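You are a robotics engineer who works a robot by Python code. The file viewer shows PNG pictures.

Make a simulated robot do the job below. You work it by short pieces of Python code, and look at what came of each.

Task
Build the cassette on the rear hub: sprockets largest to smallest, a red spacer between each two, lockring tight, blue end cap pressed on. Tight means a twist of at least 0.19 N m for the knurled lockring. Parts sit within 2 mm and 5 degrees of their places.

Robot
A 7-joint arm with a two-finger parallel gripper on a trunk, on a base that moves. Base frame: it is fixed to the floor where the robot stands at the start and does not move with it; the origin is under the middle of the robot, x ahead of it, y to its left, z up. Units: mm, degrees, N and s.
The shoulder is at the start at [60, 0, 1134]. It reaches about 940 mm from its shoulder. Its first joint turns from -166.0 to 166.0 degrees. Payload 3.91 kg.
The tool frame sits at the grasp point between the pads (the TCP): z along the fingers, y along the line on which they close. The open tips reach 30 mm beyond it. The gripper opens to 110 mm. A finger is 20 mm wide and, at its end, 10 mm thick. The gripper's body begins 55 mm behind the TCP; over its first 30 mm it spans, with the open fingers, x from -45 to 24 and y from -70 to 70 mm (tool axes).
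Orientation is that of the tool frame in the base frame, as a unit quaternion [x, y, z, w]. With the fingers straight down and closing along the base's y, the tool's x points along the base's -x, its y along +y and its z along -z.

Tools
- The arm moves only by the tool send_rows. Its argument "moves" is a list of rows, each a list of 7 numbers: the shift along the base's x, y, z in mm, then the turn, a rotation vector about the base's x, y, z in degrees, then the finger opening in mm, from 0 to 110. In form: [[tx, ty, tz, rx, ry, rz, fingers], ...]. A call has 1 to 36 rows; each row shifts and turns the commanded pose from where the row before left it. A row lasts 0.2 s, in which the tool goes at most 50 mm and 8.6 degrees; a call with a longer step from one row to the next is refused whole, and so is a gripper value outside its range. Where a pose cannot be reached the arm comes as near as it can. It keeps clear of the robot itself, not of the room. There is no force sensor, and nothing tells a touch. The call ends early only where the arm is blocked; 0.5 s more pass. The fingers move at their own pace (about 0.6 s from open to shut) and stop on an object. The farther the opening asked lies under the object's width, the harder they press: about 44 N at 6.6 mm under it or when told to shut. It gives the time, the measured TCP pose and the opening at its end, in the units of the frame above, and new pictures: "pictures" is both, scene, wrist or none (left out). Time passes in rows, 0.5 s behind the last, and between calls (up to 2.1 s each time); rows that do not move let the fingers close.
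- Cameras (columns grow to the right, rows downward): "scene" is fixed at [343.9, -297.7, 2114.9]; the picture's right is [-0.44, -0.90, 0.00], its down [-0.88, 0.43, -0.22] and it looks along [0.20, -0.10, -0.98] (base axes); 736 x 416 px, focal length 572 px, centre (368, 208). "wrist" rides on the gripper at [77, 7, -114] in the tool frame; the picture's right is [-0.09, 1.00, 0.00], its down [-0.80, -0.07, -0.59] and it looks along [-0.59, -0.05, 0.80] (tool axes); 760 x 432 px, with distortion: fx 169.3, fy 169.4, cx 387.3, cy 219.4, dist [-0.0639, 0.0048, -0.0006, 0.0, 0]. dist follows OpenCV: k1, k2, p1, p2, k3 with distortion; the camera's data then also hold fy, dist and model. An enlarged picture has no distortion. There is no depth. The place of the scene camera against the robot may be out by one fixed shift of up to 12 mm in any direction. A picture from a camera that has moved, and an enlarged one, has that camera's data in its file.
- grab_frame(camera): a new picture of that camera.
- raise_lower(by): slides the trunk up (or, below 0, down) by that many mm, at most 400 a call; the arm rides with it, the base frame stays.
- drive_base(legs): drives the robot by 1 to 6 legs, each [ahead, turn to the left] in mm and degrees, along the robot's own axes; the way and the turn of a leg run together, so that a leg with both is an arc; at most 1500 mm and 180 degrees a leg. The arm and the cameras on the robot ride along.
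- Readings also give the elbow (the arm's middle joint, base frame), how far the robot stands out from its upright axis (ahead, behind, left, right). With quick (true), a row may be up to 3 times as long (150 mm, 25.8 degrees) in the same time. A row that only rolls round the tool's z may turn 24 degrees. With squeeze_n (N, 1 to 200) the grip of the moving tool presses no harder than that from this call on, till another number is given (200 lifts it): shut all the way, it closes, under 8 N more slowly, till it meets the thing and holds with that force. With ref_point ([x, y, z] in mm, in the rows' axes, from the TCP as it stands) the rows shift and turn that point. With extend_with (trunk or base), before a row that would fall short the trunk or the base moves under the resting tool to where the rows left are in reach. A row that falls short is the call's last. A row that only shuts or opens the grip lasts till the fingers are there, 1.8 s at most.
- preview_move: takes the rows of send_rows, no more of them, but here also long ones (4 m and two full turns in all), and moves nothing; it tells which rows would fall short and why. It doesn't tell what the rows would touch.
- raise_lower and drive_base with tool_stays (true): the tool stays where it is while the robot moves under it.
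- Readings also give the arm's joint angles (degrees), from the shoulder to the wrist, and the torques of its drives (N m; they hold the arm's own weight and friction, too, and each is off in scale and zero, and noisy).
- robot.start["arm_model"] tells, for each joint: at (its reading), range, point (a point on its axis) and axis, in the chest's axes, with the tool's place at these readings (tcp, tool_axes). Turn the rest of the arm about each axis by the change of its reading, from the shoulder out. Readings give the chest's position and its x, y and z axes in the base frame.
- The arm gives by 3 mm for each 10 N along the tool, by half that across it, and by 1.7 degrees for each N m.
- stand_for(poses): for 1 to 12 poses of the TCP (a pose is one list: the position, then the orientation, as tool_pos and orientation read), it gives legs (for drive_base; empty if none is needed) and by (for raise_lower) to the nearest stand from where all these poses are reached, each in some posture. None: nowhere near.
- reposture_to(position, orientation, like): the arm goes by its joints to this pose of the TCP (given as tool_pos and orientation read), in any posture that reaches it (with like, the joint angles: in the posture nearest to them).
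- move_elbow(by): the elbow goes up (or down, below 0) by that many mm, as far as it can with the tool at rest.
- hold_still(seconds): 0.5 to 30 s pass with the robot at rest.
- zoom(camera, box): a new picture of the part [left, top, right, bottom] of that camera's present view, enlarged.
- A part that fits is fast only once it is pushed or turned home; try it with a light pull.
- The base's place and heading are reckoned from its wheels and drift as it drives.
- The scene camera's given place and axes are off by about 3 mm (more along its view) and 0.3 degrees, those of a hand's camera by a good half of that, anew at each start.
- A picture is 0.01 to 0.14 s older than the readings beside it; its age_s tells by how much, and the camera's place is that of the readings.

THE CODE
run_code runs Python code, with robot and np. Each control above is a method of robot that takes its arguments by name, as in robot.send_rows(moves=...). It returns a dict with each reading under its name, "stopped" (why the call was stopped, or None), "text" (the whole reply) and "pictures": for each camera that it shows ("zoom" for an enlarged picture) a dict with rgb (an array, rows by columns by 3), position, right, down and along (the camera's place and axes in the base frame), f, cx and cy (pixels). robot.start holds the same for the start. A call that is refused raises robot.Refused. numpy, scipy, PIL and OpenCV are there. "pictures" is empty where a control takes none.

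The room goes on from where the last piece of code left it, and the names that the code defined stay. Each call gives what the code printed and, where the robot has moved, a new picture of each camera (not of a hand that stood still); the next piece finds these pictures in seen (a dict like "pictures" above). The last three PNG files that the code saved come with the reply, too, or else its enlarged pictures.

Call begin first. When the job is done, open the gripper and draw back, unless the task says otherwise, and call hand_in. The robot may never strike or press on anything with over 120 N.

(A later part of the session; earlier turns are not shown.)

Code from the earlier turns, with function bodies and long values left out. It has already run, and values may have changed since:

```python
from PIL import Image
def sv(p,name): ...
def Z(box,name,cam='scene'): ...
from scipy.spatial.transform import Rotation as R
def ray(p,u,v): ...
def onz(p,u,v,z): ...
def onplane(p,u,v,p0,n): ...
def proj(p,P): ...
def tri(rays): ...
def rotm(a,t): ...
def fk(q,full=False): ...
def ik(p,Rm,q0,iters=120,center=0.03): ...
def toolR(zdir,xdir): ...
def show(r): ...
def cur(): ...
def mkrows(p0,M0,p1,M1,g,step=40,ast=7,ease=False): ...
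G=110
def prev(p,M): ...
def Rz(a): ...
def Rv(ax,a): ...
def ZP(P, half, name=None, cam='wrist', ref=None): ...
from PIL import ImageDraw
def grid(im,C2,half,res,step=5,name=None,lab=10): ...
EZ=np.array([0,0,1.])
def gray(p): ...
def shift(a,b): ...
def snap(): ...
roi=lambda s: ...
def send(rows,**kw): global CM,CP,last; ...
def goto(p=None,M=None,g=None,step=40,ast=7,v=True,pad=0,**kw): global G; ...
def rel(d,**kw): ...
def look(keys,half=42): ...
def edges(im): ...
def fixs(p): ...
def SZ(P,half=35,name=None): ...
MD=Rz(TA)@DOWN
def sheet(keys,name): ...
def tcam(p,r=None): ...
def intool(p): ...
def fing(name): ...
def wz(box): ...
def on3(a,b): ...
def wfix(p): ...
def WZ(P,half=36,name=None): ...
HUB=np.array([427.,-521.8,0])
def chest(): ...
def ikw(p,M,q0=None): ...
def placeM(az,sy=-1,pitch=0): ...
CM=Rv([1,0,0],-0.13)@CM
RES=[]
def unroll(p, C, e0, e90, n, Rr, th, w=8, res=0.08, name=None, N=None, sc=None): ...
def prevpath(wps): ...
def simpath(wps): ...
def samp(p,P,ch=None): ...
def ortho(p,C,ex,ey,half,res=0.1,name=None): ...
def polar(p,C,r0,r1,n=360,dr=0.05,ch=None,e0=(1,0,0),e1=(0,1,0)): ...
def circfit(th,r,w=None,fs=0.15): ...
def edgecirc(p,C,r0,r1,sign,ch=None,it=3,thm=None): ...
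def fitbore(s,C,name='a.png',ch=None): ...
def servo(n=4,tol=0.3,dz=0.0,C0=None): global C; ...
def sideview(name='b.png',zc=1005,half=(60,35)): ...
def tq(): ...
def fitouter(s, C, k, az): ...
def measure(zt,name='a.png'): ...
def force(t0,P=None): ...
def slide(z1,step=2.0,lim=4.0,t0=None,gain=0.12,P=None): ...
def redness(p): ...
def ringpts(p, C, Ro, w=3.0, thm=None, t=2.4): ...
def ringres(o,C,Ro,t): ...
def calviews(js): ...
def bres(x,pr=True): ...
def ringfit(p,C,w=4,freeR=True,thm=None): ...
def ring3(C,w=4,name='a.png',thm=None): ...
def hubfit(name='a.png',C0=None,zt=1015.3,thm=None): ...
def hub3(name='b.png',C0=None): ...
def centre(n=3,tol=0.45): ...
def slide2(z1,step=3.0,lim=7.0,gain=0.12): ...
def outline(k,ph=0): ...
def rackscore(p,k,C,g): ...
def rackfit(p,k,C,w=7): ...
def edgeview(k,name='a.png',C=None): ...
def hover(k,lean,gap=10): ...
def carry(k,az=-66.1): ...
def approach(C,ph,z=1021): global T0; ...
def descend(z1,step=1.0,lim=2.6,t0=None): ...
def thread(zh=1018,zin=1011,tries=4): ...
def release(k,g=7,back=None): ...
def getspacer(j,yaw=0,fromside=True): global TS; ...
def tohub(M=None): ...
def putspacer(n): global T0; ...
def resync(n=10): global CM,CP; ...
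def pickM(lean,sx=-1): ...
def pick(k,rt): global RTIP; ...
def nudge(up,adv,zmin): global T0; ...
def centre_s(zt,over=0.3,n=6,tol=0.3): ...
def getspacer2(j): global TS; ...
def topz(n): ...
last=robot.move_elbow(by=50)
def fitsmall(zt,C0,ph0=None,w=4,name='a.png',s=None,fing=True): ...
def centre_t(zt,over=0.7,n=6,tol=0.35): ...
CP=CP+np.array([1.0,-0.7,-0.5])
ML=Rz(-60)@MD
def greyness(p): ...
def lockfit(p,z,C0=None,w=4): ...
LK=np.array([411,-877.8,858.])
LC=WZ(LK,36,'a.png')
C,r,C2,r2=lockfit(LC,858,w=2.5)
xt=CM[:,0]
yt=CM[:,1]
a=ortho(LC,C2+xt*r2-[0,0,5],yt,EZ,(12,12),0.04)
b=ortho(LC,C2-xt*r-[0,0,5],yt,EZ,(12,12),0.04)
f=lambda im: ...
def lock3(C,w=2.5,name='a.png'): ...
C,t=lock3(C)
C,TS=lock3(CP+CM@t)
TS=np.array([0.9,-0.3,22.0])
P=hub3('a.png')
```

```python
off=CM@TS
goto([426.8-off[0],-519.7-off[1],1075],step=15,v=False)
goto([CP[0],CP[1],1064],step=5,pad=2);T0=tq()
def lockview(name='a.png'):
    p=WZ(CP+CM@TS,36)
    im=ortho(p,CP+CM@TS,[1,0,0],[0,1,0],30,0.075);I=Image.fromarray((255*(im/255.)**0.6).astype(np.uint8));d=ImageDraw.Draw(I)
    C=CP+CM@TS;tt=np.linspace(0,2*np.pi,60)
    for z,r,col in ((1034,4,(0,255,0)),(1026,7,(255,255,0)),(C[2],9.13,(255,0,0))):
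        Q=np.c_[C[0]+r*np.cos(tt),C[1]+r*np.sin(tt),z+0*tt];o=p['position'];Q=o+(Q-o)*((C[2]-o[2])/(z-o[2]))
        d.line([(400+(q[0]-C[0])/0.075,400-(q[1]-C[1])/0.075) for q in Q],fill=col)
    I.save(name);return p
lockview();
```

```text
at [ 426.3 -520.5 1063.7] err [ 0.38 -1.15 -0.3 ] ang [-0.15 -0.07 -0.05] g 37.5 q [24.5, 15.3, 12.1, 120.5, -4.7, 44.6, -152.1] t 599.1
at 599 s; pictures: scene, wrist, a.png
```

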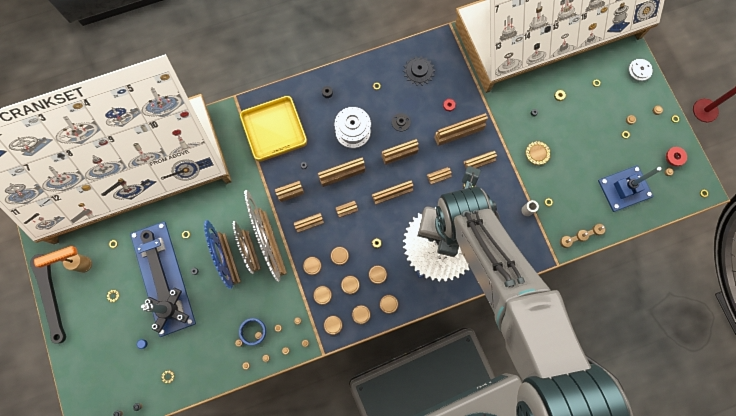

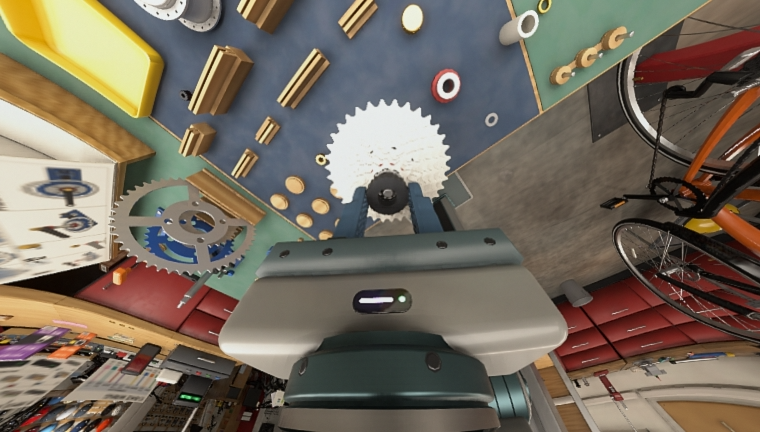

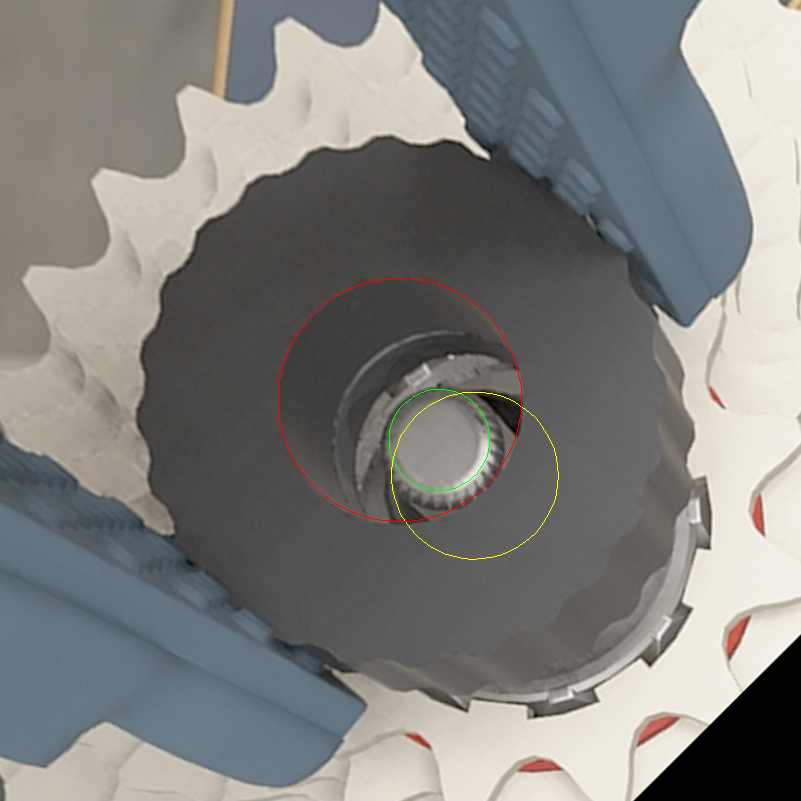

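```python
import inspect
ts=[]
for i in range(4):
    send([[0]*6+[G]]);ts.append(tq())
T0=np.mean(ts,0);print(T0,np.std(ts,0))
ok=slide2(1054,3.0,5);print(ok)
if ok: ok=slide2(1046,1.0,5)
print(ok,CP)
p=lockview('a.png');SZ(HUB+[0,0,1020],35,'b.png')
```

```text
[  0.18 -12.94   1.02  -6.76  -0.06  -0.06   0.02] [0.12 0.05 0.05 0.14 0.01 0.01 0.01]
z 1061.0 [ 1.79 -0.85 -1.  ] F [-0.32  0.48  1.41]
z 1058.0 [ 2.33 -0.71  0.  ] F [-0.17  0.26  1.21]
z 1055.0 [ 0.45 -0.14 -0.8 ] F [-0.89  1.01  0.98]
z 1054.0 [ 0.15 -0.56 -0.2 ] F [-2.51  1.38  1.5 ]
True
z 1053.0 [ 1.15  0.27 -0.7 ] F [-1.18  0.85  1.96]
z 1052.0 [ 0.6  -0.83 -0.9 ] F [-0.42  0.06  0.81]
z 1051.0 [ 0.55 -0.94 -0.1 ] F [-1.83  1.36  0.67]
z 1050.0 [ 1.36 -1.5  -0.2 ] F [-0.04  0.4   0.31]
z 1049.0 [ 1.27 -2.45  1.4 ] F [-0.49  0.94  0.3 ]
z 1048.0 [ 0.63 -2.96  0.7 ] F [-0.03  0.29 -2.29]
z 1047.0 [ 0.63 -3.1   1.7 ] F [-1.02  0.73  1.51]
z 1046.0 [ 0.75 -3.18  2.7 ] F [-0.27  0.83  4.41]
True [ 424.85 -518.42 1046.  ]
at 606 s; pictures: scene, wrist, a.png, b.png
```

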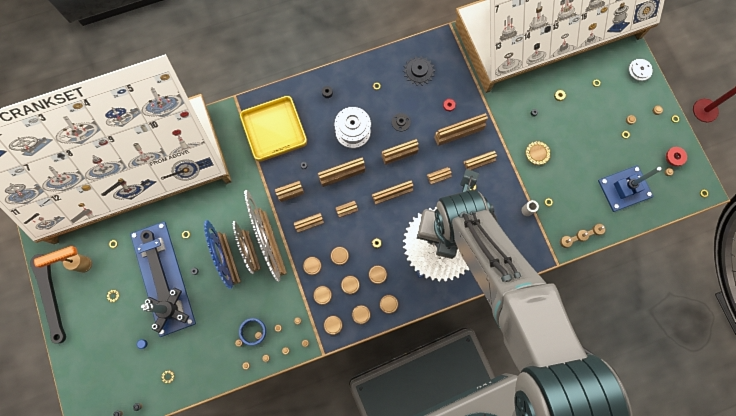

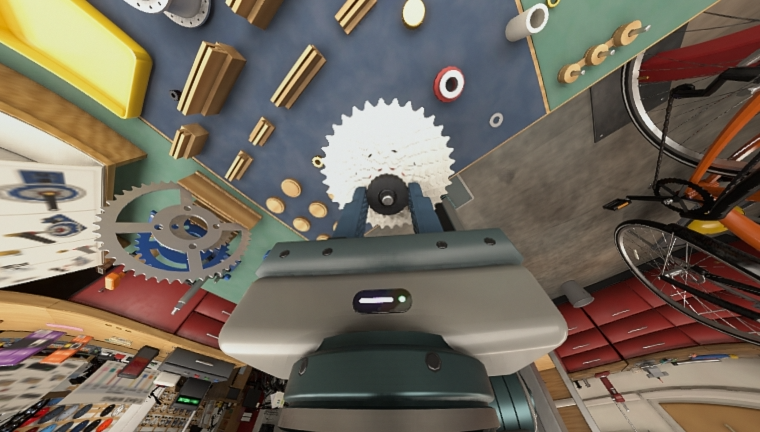

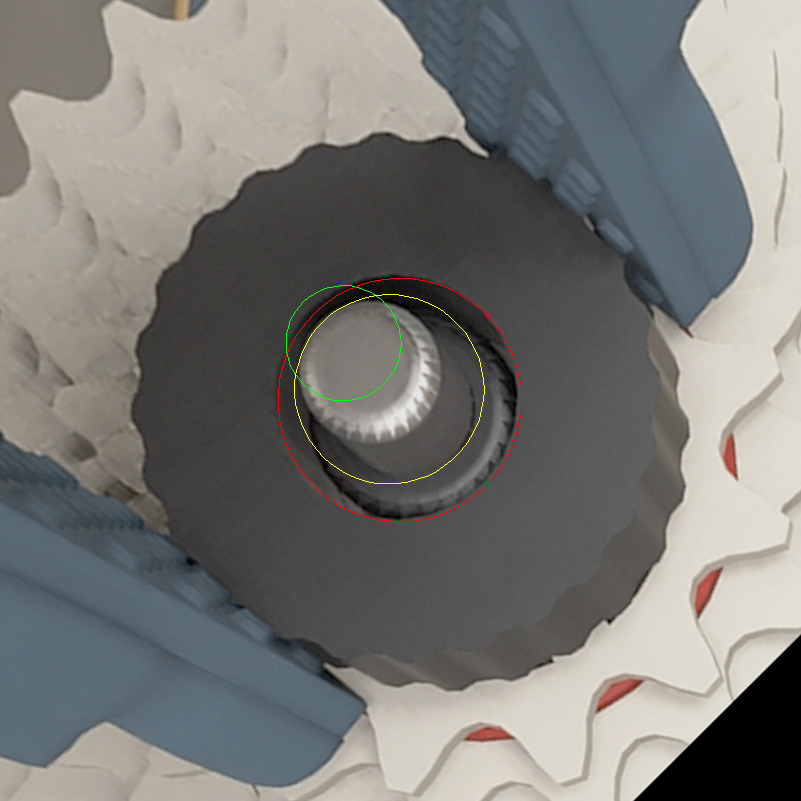

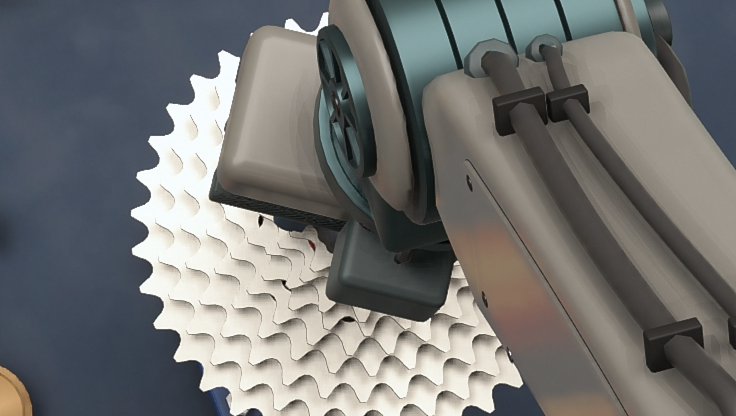

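```python
def st(n=3):
    ps=[];es=[];ts=[];Fs=[]
    for i in range(n):
        send([[0]*6+[G]]);p1,M1=cur();ps.append(p1);es.append(R.from_matrix(M1@CM.T).as_rotvec(degrees=True));ts.append(tq());Fs.append(force(T0,CP+CM@TS))
    print('p',np.mean(ps,0),'err',np.mean(ps,0)-CP,'ang',np.mean(es,0),'dT',np.mean(ts,0)-T0,'F',np.mean(Fs,0),'g',last['grip_width'],'q7',last['joint angles'][6])
st()
print(np.array(RES[-16:]))
```

```text
p [ 425.6 -521.5 1048.7] err [ 0.75 -3.08  2.7 ] ang [-0.22  0.08 -0.05] dT [ 0.12  0.67 -0.03  0.86 -0.   -0.07 -0.01] F [-0.26  0.1   2.81] g 37.8 q7 -151.4
[[ 0.6  -1.5   0.1  -0.16  0.03  0.26]
 [ 0.3  -2.6  -0.8  -0.15 -0.07  0.06]
 [ 0.18 -0.25 -1.7  -0.15 -0.07 -0.05]
 [ 0.38 -1.15 -0.3  -0.15 -0.07 -0.05]
 [ 1.79 -0.85 -1.   -0.15 -0.07 -0.05]
 [ 2.33 -0.71  0.   -0.15 -0.07 -0.05]
 [ 0.45 -0.14 -0.8  -0.11  0.04 -0.05]
 [ 0.15 -0.56 -0.2  -0.14  0.29 -0.05]
 [ 1.15  0.27 -0.7  -0.22  0.08 -0.05]
 [ 0.6  -0.83 -0.9  -0.22  0.08 -0.05]
 [ 0.55 -0.94 -0.1  -0.18  0.19 -0.05]
 [ 1.36 -1.5  -0.2  -0.22  0.08 -0.05]
 [ 1.27 -2.45  1.4  -0.07  0.15 -0.05]
 [ 0.63 -2.96  0.7  -0.22  0.08 -0.05]
 [ 0.63 -3.1   1.7  -0.22  0.08 -0.05]
 [ 0.75 -3.18  2.7  -0.22  0.08 -0.05]]
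at 607 s; pictures: scene, wrist
```

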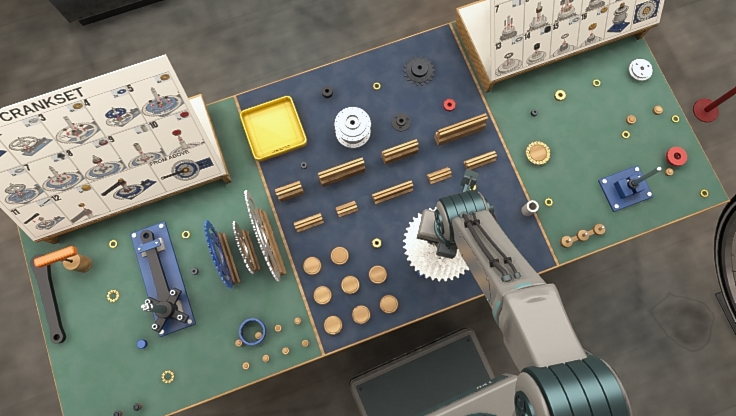

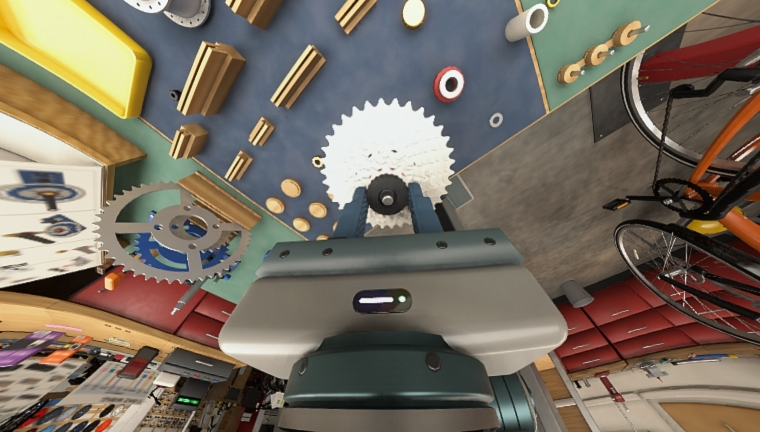

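```python
SREF=SZ(HUB+[0,0,1020],35)
rel([0.5,-1.0,0.3],v=False)
TURN=0;LOG=[]
def turn(d,dz=0,dxy=(0,0),ast=6):
    global TURN
    C=CP+CM@TS+[dxy[0],dxy[1],dz]
    M=Rz(-d)@CM
    goto(C-M@TS,M,ast=ast,v=False);TURN+=d
    p1,M1=cur();e=R.from_matrix(M1@CM.T).as_rotvec(degrees=True);F=force(T0,CP+CM@TS)
    LOG.append((TURN,tq()[6],e[2],p1[2]))
    print('turn %.0f z %.1f'%(TURN,p1[2]),'err',p1-CP,'ang',e,'t7 %.2f'%tq()[6],'F',F,'g',last['grip_width'],'q7',last['joint angles'][6])
    return tq()[6],e[2],F
for i in range(4):
    t,e,F=turn(12)
    if abs(t)>0.3:break
p=lockview('a.png');SZ(HUB+[0,0,1020],35,'b.png')
```

```text
turn 12 z 1048.6 err [ 0.46 -2.06  2.3 ] ang [ 0.1  -0.05  0.35] t7 0.01 F [-0.35 -0.22  3.09] g 37.8 q7 -140.9
turn 24 z 1047.2 err [0.63 0.39 0.9 ] ang [0.06 0.1  0.13] t7 0.00 F [-0.    0.02  2.57] g 37.8 q7 -129.7
turn 36 z 1047.1 err [0.88 0.37 0.8 ] ang [-0.07 -0.09  0.11] t7 0.01 F [0.82 1.71 3.08] g 37.8 q7 -118.7
turn 48 z 1047.3 err [ 1.3  -0.22  1.  ] ang [ 0.   -0.16  0.24] t7 0.05 F [0.77 1.56 3.02] g 37.8 q7 -107.5
at 610 s; pictures: scene, wrist, a.png, b.png
```

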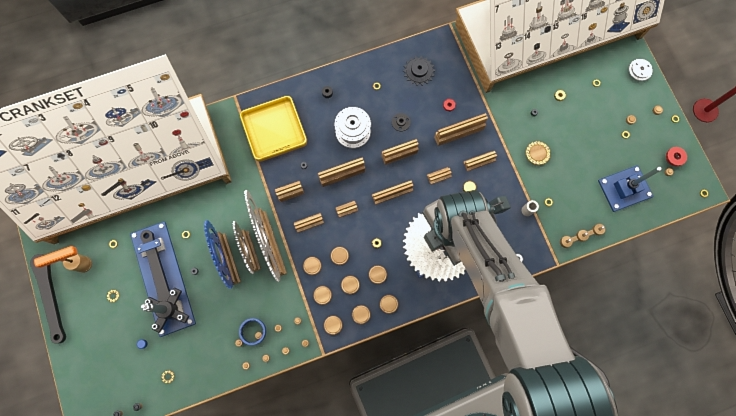

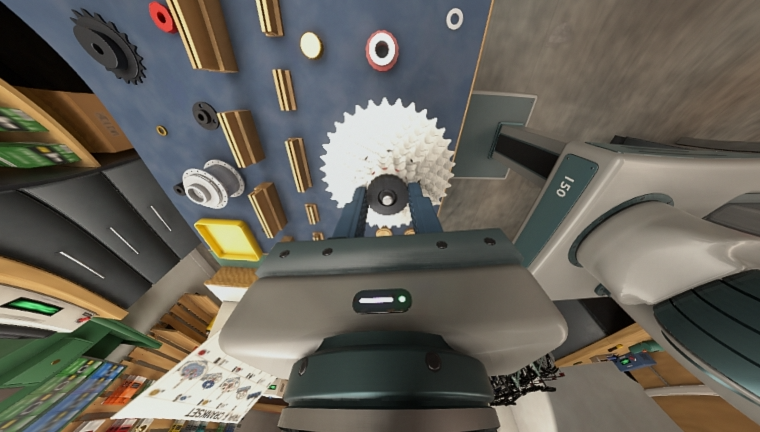

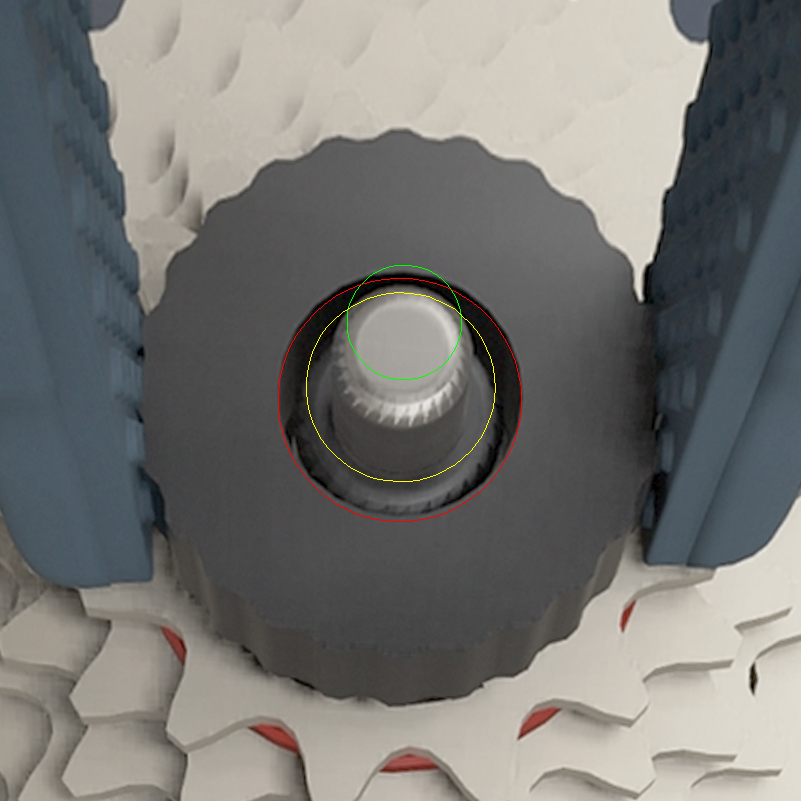

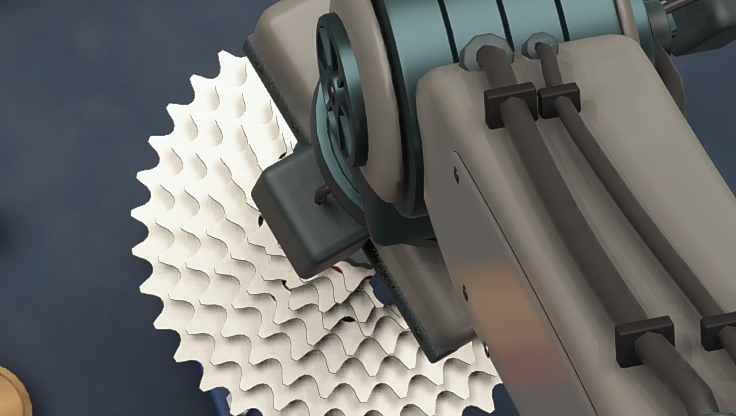

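```python
for i in range(10):
    F=force(T0,CP+CM@TS)
    t,e,F=turn(12,dxy=np.clip(F[:2]*0.06,-.25,.25))
    if abs(t)>0.2:break
p=lockview('a.png');SZ(HUB+[0,0,1020],35,'b.png');print(CP+CM@TS)
```

```text
turn 60 z 1047.2 err [ 1.56 -0.36  0.9 ] ang [-0.18 -0.15  0.16] t7 0.05 F [1.12 1.87 2.33] g 37.8 q7 -96.4
turn 72 z 1046.4 err [ 1.8  -1.28  0.1 ] ang [-0.06 -0.32  0.28] t7 0.02 F [0.89 2.09 2.91] g 37.8 q7 -85.3
turn 84 z 1046.4 err [ 1.85 -1.57  0.1 ] ang [-0.2  -0.36  0.25] t7 0.05 F [3.69 0.9  1.95] g 37.8 q7 -74.1
turn 96 z 1046.7 err [ 1.84 -1.15  0.4 ] ang [-0.13 -0.3  -0.01] t7 0.03 F [2.12 1.67 2.52] g 37.8 q7 -62.9
turn 108 z 1046.7 err [ 1.75 -1.44  0.4 ] ang [-0.13 -0.39  0.35] t7 0.00 F [ 3.04 -1.85  1.72] g 37.8 q7 -52.0
turn 120 z 1046.6 err [ 2.13 -1.09  0.3 ] ang [-0.09 -0.13 -0.  ] t7 0.00 F [ 2.38 -0.71  2.28] g 37.8 q7 -40.7
turn 132 z 1046.6 err [ 1.98 -1.28  0.3 ] ang [-0.1  -0.24  0.21] t7 0.06 F [ 2.61 -2.2   2.72] g 37.8 q7 -29.8
turn 144 z 1046.4 err [-0.04 -1.86  0.1 ] ang [-0.12 -0.22  0.17] t7 0.07 F [ 2.5  -2.36  2.83] g 37.8 q7 -18.7
turn 156 z 1046.4 err [-0.32 -1.92  0.1 ] ang [-0.26 -0.19  0.2 ] t7 -0.01 F [ 2.02 -3.4   2.82] g 37.8 q7 -8.6
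turn 168 z 1046.2 err [ 1.27 -3.02 -0.1 ] ang [-0.22  0.06  0.28] t7 0.08 F [ 0.71 -2.83  2.74] g 37.8 q7 2.2
[ 427.5  -519.92 1024.3 ]
at 617 s; pictures: scene, wrist, a.png, b.png
```

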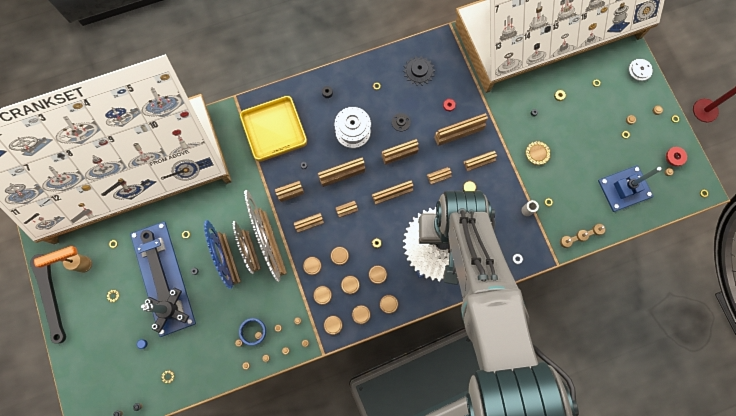

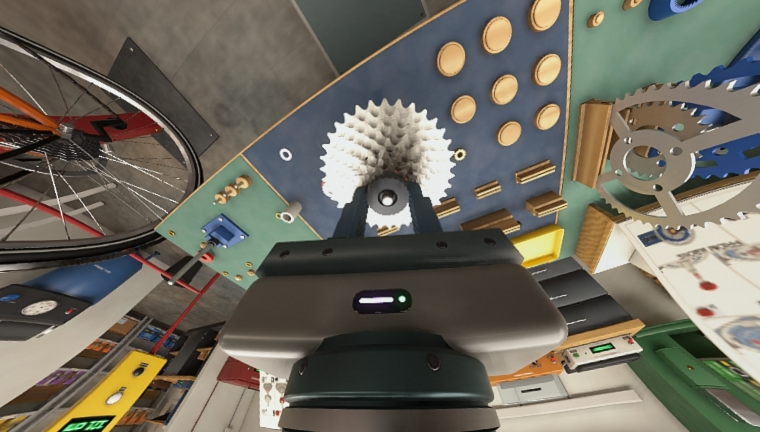

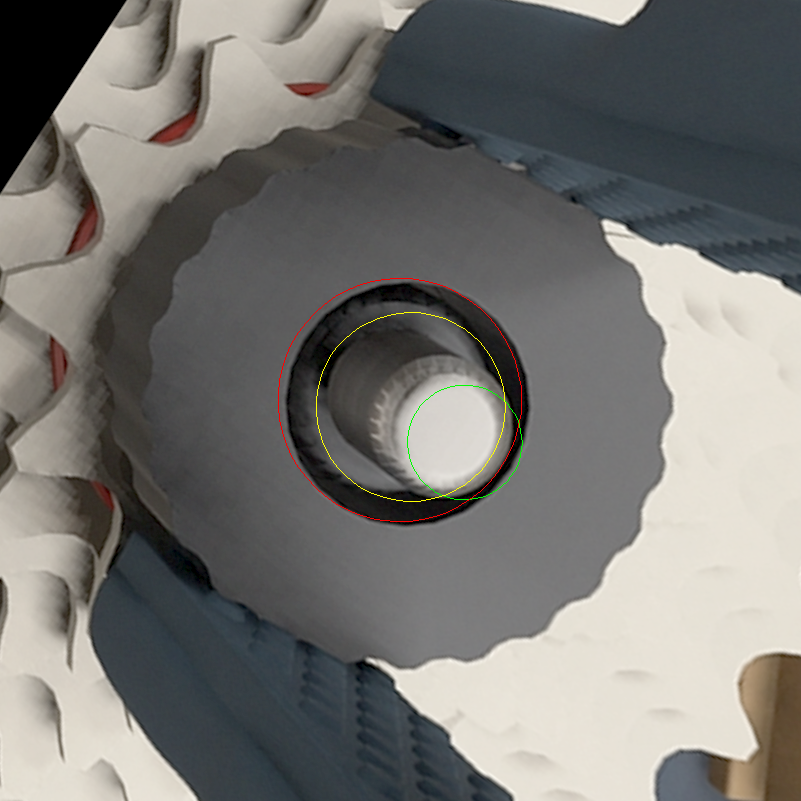

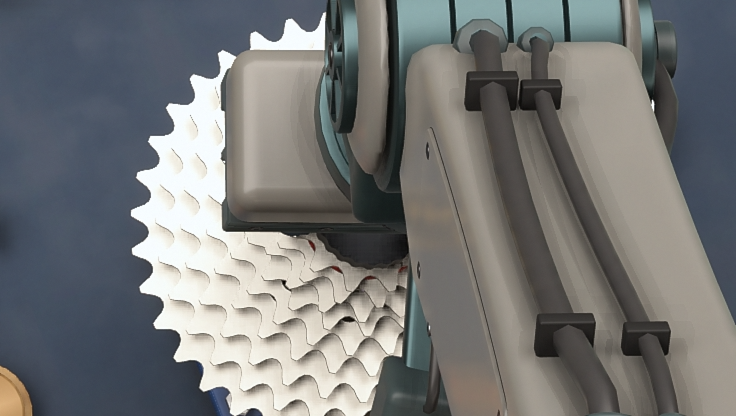

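```python
for i in range(14):
    if last['joint angles'][6]>152:break
    t,e,F=turn(10)
    if abs(t)>0.2:break
p=lockview('a.png');SZ(HUB+[0,0,1020],35,'b.png');print(CP+CM@TS)
```

```text
turn 178 z 1046.1 err [ 1.01 -3.26 -0.2 ] ang [-0.25 -0.03  0.38] t7 0.10 F [ 0.35 -0.94  3.11] g 37.8 q7 11.1
turn 188 z 1045.6 err [ 0.38 -2.21 -0.7 ] ang [-0.21  0.09  0.25] t7 0.07 F [-1.27 -2.44  3.93] g 37.8 q7 20.3
turn 198 z 1045.6 err [ 0.18 -2.28 -0.7 ] ang [-0.2   0.11  0.25] t7 0.08 F [-1.37 -2.68  3.24] g 37.8 q7 29.4
turn 208 z 1045.9 err [-0.51 -2.46 -0.4 ] ang [-0.19  0.13  0.06] t7 0.08 F [-0.06 -2.8   0.3 ] g 37.8 q7 38.4
turn 218 z 1045.9 err [-0.67 -2.46 -0.4 ] ang [-0.11  0.23 -0.09] t7 0.06 F [-0.62 -2.78  0.66] g 37.8 q7 47.5
turn 228 z 1045.5 err [-1.32 -2.59 -0.8 ] ang [-0.    0.32 -0.08] t7 0.08 F [-4.45 -3.54  1.08] g 37.8 q7 56.5
turn 238 z 1045.5 err [-1.56 -2.45 -0.8 ] ang [0.02 0.32 0.27] t7 0.04 F [-2.81 -4.54  3.42] g 37.8 q7 65.1
turn 248 z 1045.5 err [-1.3  -2.54 -0.8 ] ang [0.12 0.23 0.16] t7 0.05 F [-3.81 -1.04  0.56] g 37.8 q7 73.6
turn 258 z 1045.5 err [-1.43 -2.35 -0.8 ] ang [-0.08  0.35  0.15] t7 0.02 F [-4.55 -3.03  1.29] g 37.8 q7 82.8
turn 268 z 1045.5 err [-1.27 -1.99 -0.8 ] ang [-0.2   0.41  0.15] t7 0.05 F [-5.17 -2.79  3.49] g 37.8 q7 91.5
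turn 278 z 1045.5 err [-1.32 -1.76 -0.8 ] ang [-0.16  0.43  0.14] t7 0.03 F [-6.88 -1.45  3.43] g 37.8 q7 100.2
turn 288 z 1045.5 err [-1.49 -1.66 -0.8 ] ang [-0.17  0.19  0.46] t7 0.07 F [-3.52 -1.05  1.56] g 37.8 q7 107.2
turn 298 z 1045.7 err [-2.37 -1.67 -0.6 ] ang [ 0.05  0.36 -0.14] t7 0.09 F [-4.86  0.94  0.38] g 37.8 q7 116.2
turn 308 z 1045.6 err [-2.37 -1.61 -0.7 ] ang [0.22 0.14 0.36] t7 0.05 F [-4.52 -0.4  -1.23] g 37.8 q7 123.9
[ 427.5  -519.92 1024.3 ]
at 627 s; pictures: scene, wrist, a.png, b.png
```

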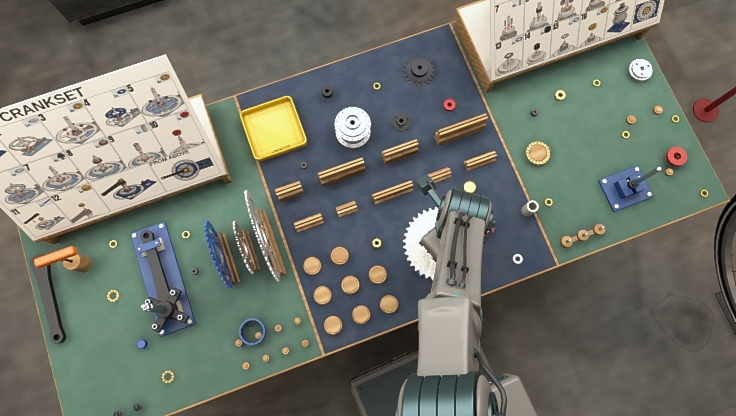

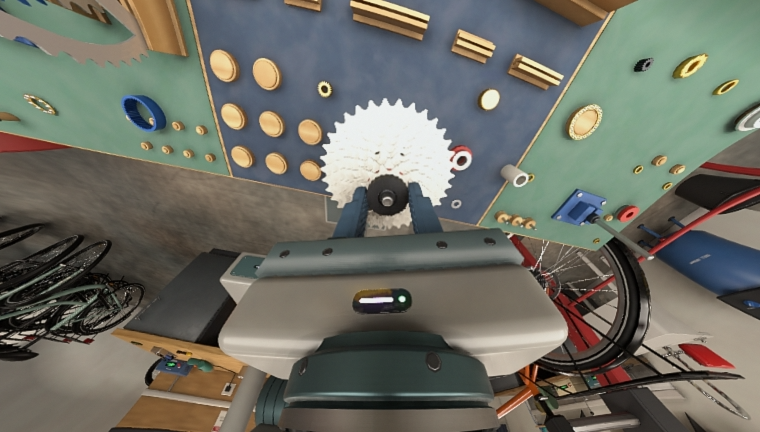

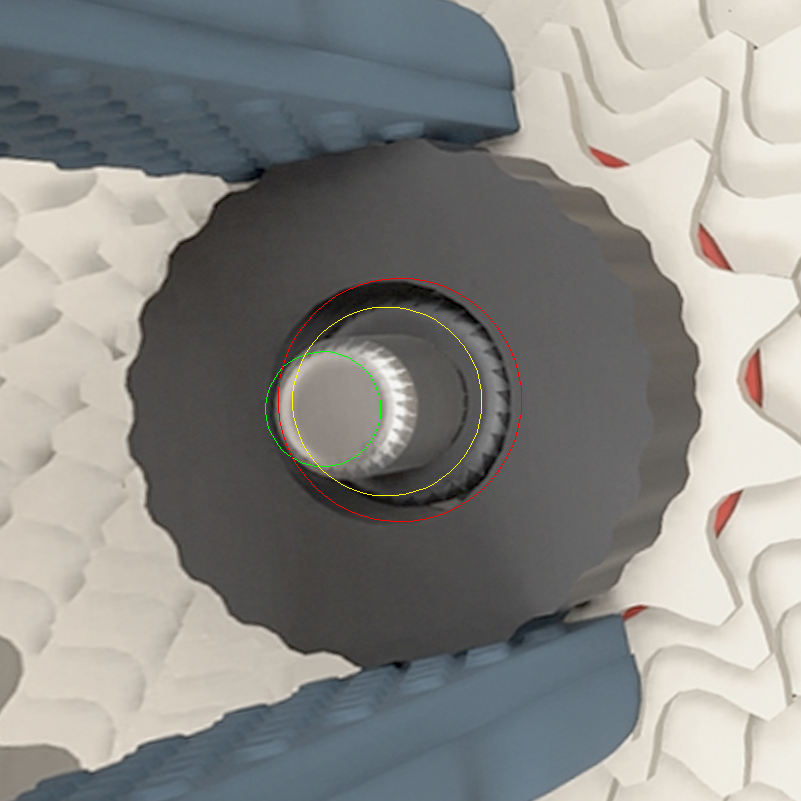

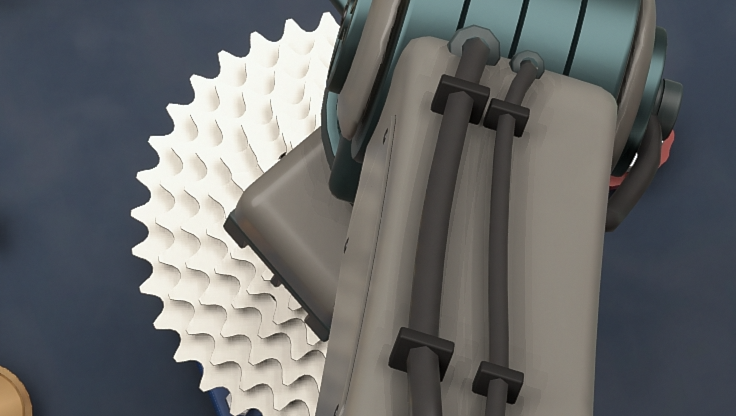

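```python
for i in range(4):
    if last['joint angles'][6]>152:break
    t,e,F=turn(10,dxy=(-0.2,-0.1))
    if abs(t)>0.2:break
st()
Tb=T0.copy()
ts=[]
for i in range(3):
    send([[0]*6+[G]]);ts.append(tq())
T0=np.mean(ts,0)
for i in range(3):
    rel([0,0,1.0],v=False);st(2)
p=lockview('a.png')
```

```text
turn 318 z 1047.0 err [-0.3  -0.76  0.7 ] ang [0.11 0.46 0.13] t7 0.04 F [-3.17  2.4  -1.49] g 37.8 q7 132.7
turn 328 z 1047.0 err [-0.16 -0.52  0.7 ] ang [0.01 0.11 0.16] t7 0.10 F [-1.48  1.5  -3.98] g 37.8 q7 140.8
turn 338 z 1045.6 err [-0.25 -0.48 -0.7 ] ang [0.15 0.21 0.35] t7 0.06 F [-2.46  2.27 -3.84] g 37.8 q7 148.9
turn 348 z 1045.6 err [ 0.04 -0.25 -0.7 ] ang [ 0.11 -0.03  0.17] t7 0.06 F [-1.57  3.77 -4.91] g 37.8 q7 157.1
p [ 425.8 -520.4 1045.6] err [ 0.04 -0.25 -0.7 ] ang [ 0.22 -0.06  0.17] dT [ 1.01  1.31 -5.88 -0.21  0.02 -0.82  0.02] F [-1.54  3.58 -4.2 ] g 37.8 q7 157.1
p [ 425.8 -520.5 1045.6] err [ 0.04 -0.35 -1.7 ] ang [ 0.28 -0.07  0.12] dT [-0.52 -0.55 -0.55 -0.79 -0.01  0.05  0.04] F [ 0.13 -0.21 -3.3 ] g 37.8 q7 157.1
p [ 425.8 -520.5 1045.6] err [ 0.04 -0.35 -2.7 ] ang [ 0.33 -0.08  0.06] dT [-0.35 -1.04 -0.65 -1.25 -0.01  0.12  0.05] F [ 0.33 -0.38 -5.2 ] g 37.8 q7 157.0
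p [ 425.8 -520.5 1045.6] err [ 0.04 -0.35 -3.7 ] ang [ 0.33 -0.08  0.06] dT [-0.47 -1.4  -1.04 -1.74  0.03  0.18  0.05] F [ 0.35 -0.71 -7.46] g 37.8 q7 157.1
at 635 s; pictures: scene, wrist, a.png
```

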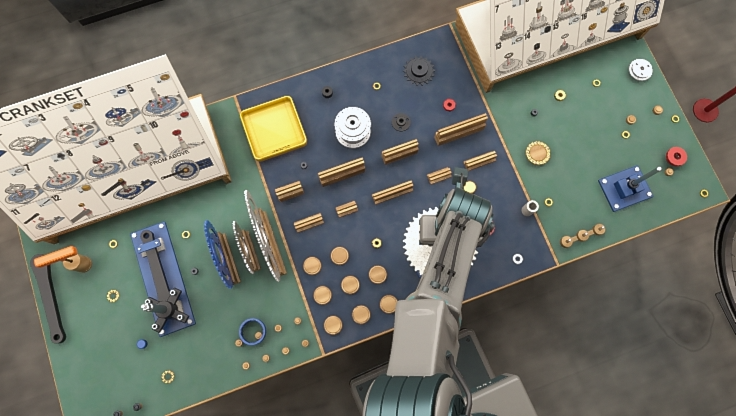

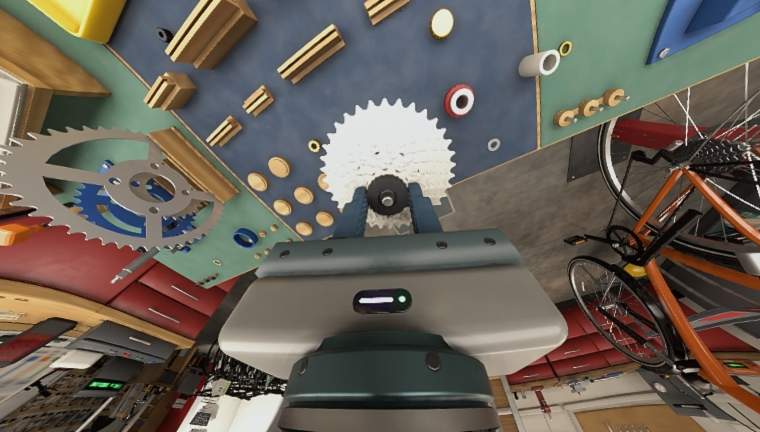

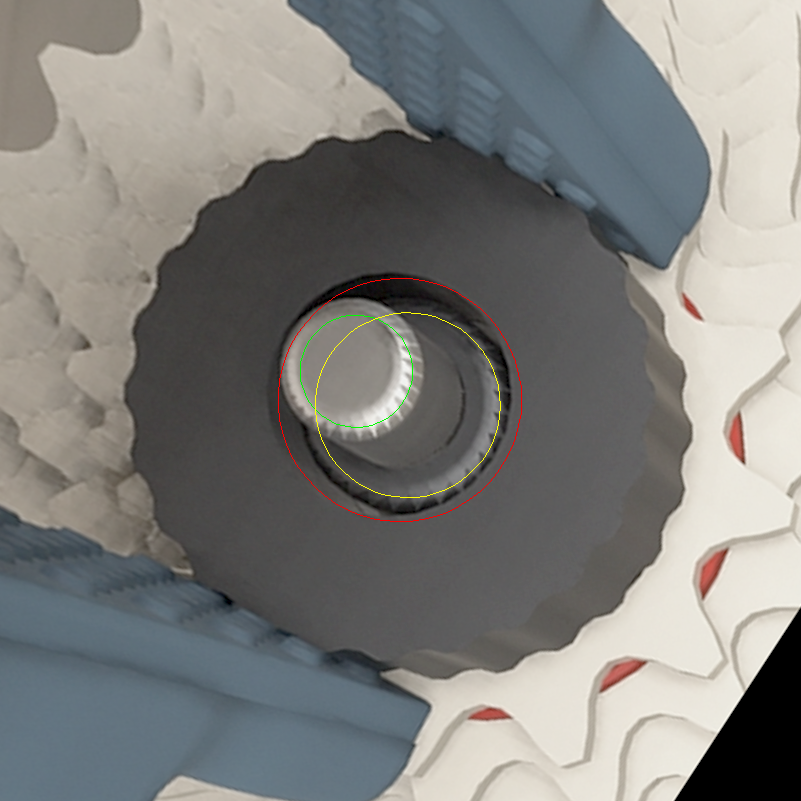

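```python
rel([0,0,-3.0],v=False)
goto(g=56,pad=2)
rel([0,0,12])
C=CP+CM@TS
M=Rz(250)@CM
rows=[]
for i in range(25):
    rows.append([0,0,0,0,0,10,G])
send(rows);
goto(np.array([426.6,-520.2,CP[2]]),pad=1)
print(CP, np.degrees(np.arctan2(-CM[1,0],-CM[0,0])))
C1,t0=lock3(np.array([HUB[0],HUB[1],1024.3]),name='a.png');print(C1)
```

```text
at [ 425.5 -522.4 1046.7] err [-0.26 -2.25  0.4 ] ang [ 0.33 -0.08  0.06] g 55.3 q [-37.0, 30.5, -63.2, 121.3, 36.6, 50.2, 157.0] t 636.7
at [ 426.  -522.3 1058.3] err [ 0.24 -2.15  0.  ] ang [ 0.33 -0.08  0.06] g 55.3 q [-38.4, 29.3, -64.9, 120.8, 35.0, 51.5, 158.2] t 637.4
at [ 426.6 -521.9 1057.1] err [ 0.  -1.7 -1.2] ang [ 0.15 -0.07  0.24] g 55.3 q [6.2, 16.0, -9.1, 120.5, 3.7, 43.8, -62.6] t 643.4
[ 426.6 -520.2 1058.3] 41.700000000001296
lock r 9.17 20.19 tool(size) [-2.21  0.21 33.39] tool(z) [-2.53  0.19 34.  ]
[ 428.37 -518.38 1024.3 ]
at 643 s; pictures: scene, wrist, a.png
```

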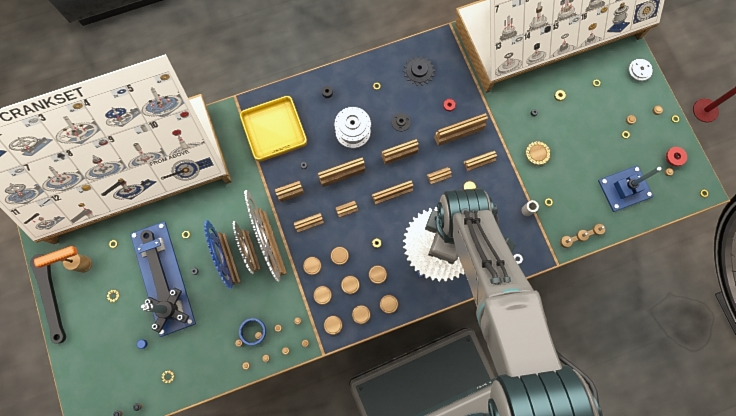

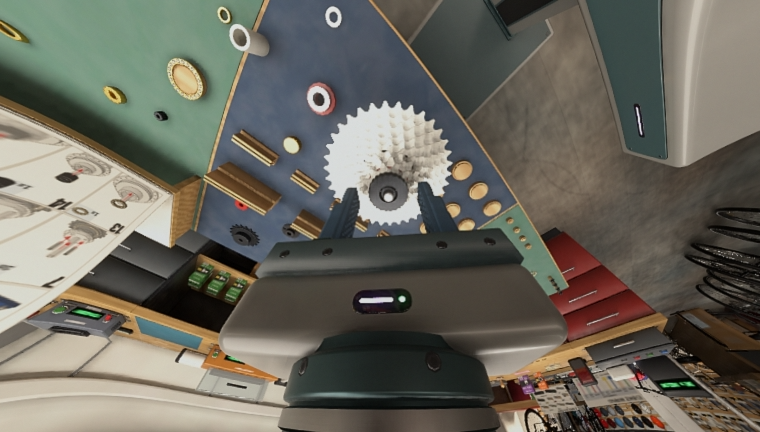

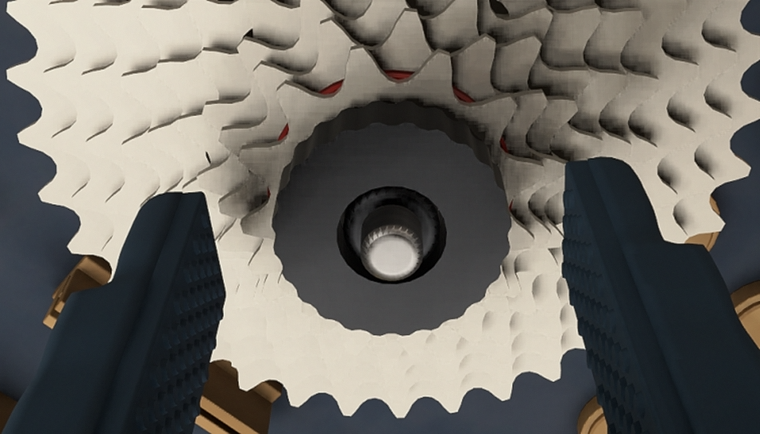

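```python
goto([427.4,-519.9,1047.5],pad=1)
ts=[]
for i in range(3):
    send([[0]*6+[G]]);ts.append(tq())
T0=np.mean(ts,0);print(T0)
TS=np.array([0,0,22.5])
goto(g=44,v=False)
goto(g=0,squeeze_n=35,pad=5)
st()
p=lockview('b.png')
for i in range(12):
    t,e,F=turn(8)
    if abs(t)>0.2:break
p=lockview('a.png');SZ(HUB+[0,0,1020],35,'c.png')
```

```text
at [ 428.5 -521.8 1047.1] err [ 1.1 -1.9 -0.4] ang [ 0.15 -0.07  0.24] g 55.3 q [6.3, 17.2, -8.9, 120.9, 4.0, 42.2, -62.8] t 644.2
[  0.18 -13.53  -0.17  -6.49  -0.06   0.     0.01]
at [ 426.9 -520.7 1045.2] err [-0.5 -0.8 -2.3] ang [0.28 0.23 0.14] g 37.3 q [6.3, 17.2, -8.8, 120.9, 4.0, 42.4, -62.7] t 647.2
p [ 426.9 -520.7 1045.2] err [-0.5 -0.8 -2.3] ang [0.28 0.23 0.14] dT [ 0.27  0.05 -0.06 -1.2  -0.06 -0.6   0.01] F [-2.36  1.26  0.42] g 37.3 q7 -62.7
turn 356 z 1045.2 err [-0.4 -0.8 -2.3] ang [0.19 0.18 0.27] t7 0.01 F [-2.69  1.47  0.53] g 37.3 q7 -55.4
turn 364 z 1045.1 err [-0.4 -0.9 -2.4] ang [0.11 0.03 0.32] t7 0.03 F [ 0.55  1.85 -0.01] g 37.3 q7 -48.2
turn 372 z 1045.1 err [-0.3 -0.9 -2.4] ang [0.19 0.26 0.13] t7 -0.02 F [-2.    3.88  1.31] g 37.3 q7 -40.6
turn 380 z 1045.1 err [-0.4 -1.  -2.4] ang [0.22 0.13 0.4 ] t7 0.10 F [-1.19  2.21  0.71] g 37.3 q7 -33.5
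turn 388 z 1045.1 err [-0.4 -1.1 -2.4] ang [0.11 0.12 0.25] t7 0.05 F [-0.58 -0.49  0.8 ] g 37.3 q7 -25.9
turn 396 z 1045.0 err [-0.4 -1.1 -2.5] ang [0.12 0.11 0.23] t7 0.02 F [-2.8   0.08  1.18] g 37.3 q7 -19.6
turn 404 z 1045.0 err [-0.4 -1.2 -2.5] ang [-0.1   0.13  0.28] t7 0.07 F [-1.37 -0.17  1.71] g 37.3 q7 -12.2
turn 412 z 1045.0 err [-0.4 -1.2 -2.5] ang [-0.09  0.13  0.15] t7 0.07 F [-0.73 -0.63  0.93] g 37.3 q7 -4.9
turn 420 z 1045.0 err [-0.4 -1.3 -2.5] ang [-0.05  0.25  0.03] t7 0.03 F [-0.87 -0.85  1.5 ] g 37.3 q7 2.4
turn 428 z 1046.4 err [ 0.2 -1.8 -1.1] ang [-0.07  0.15  0.13] t7 0.06 F [-0.81 -0.58  1.09] g 37.3 q7 9.7
turn 436 z 1046.3 err [ 0.2 -1.8 -1.2] ang [0.05 0.11 0.04] t7 0.05 F [-1.11 -1.98 -1.87] g 37.3 q7 17.1
turn 444 z 1046.3 err [ 0.2 -1.8 -1.2] ang [ 0.05  0.1  -0.06] t7 0.06 F [-1.9  -2.82 -0.73] g 37.3 q7 24.3
at 657 s; pictures: scene, wrist, b.png, a.png, c.png
```

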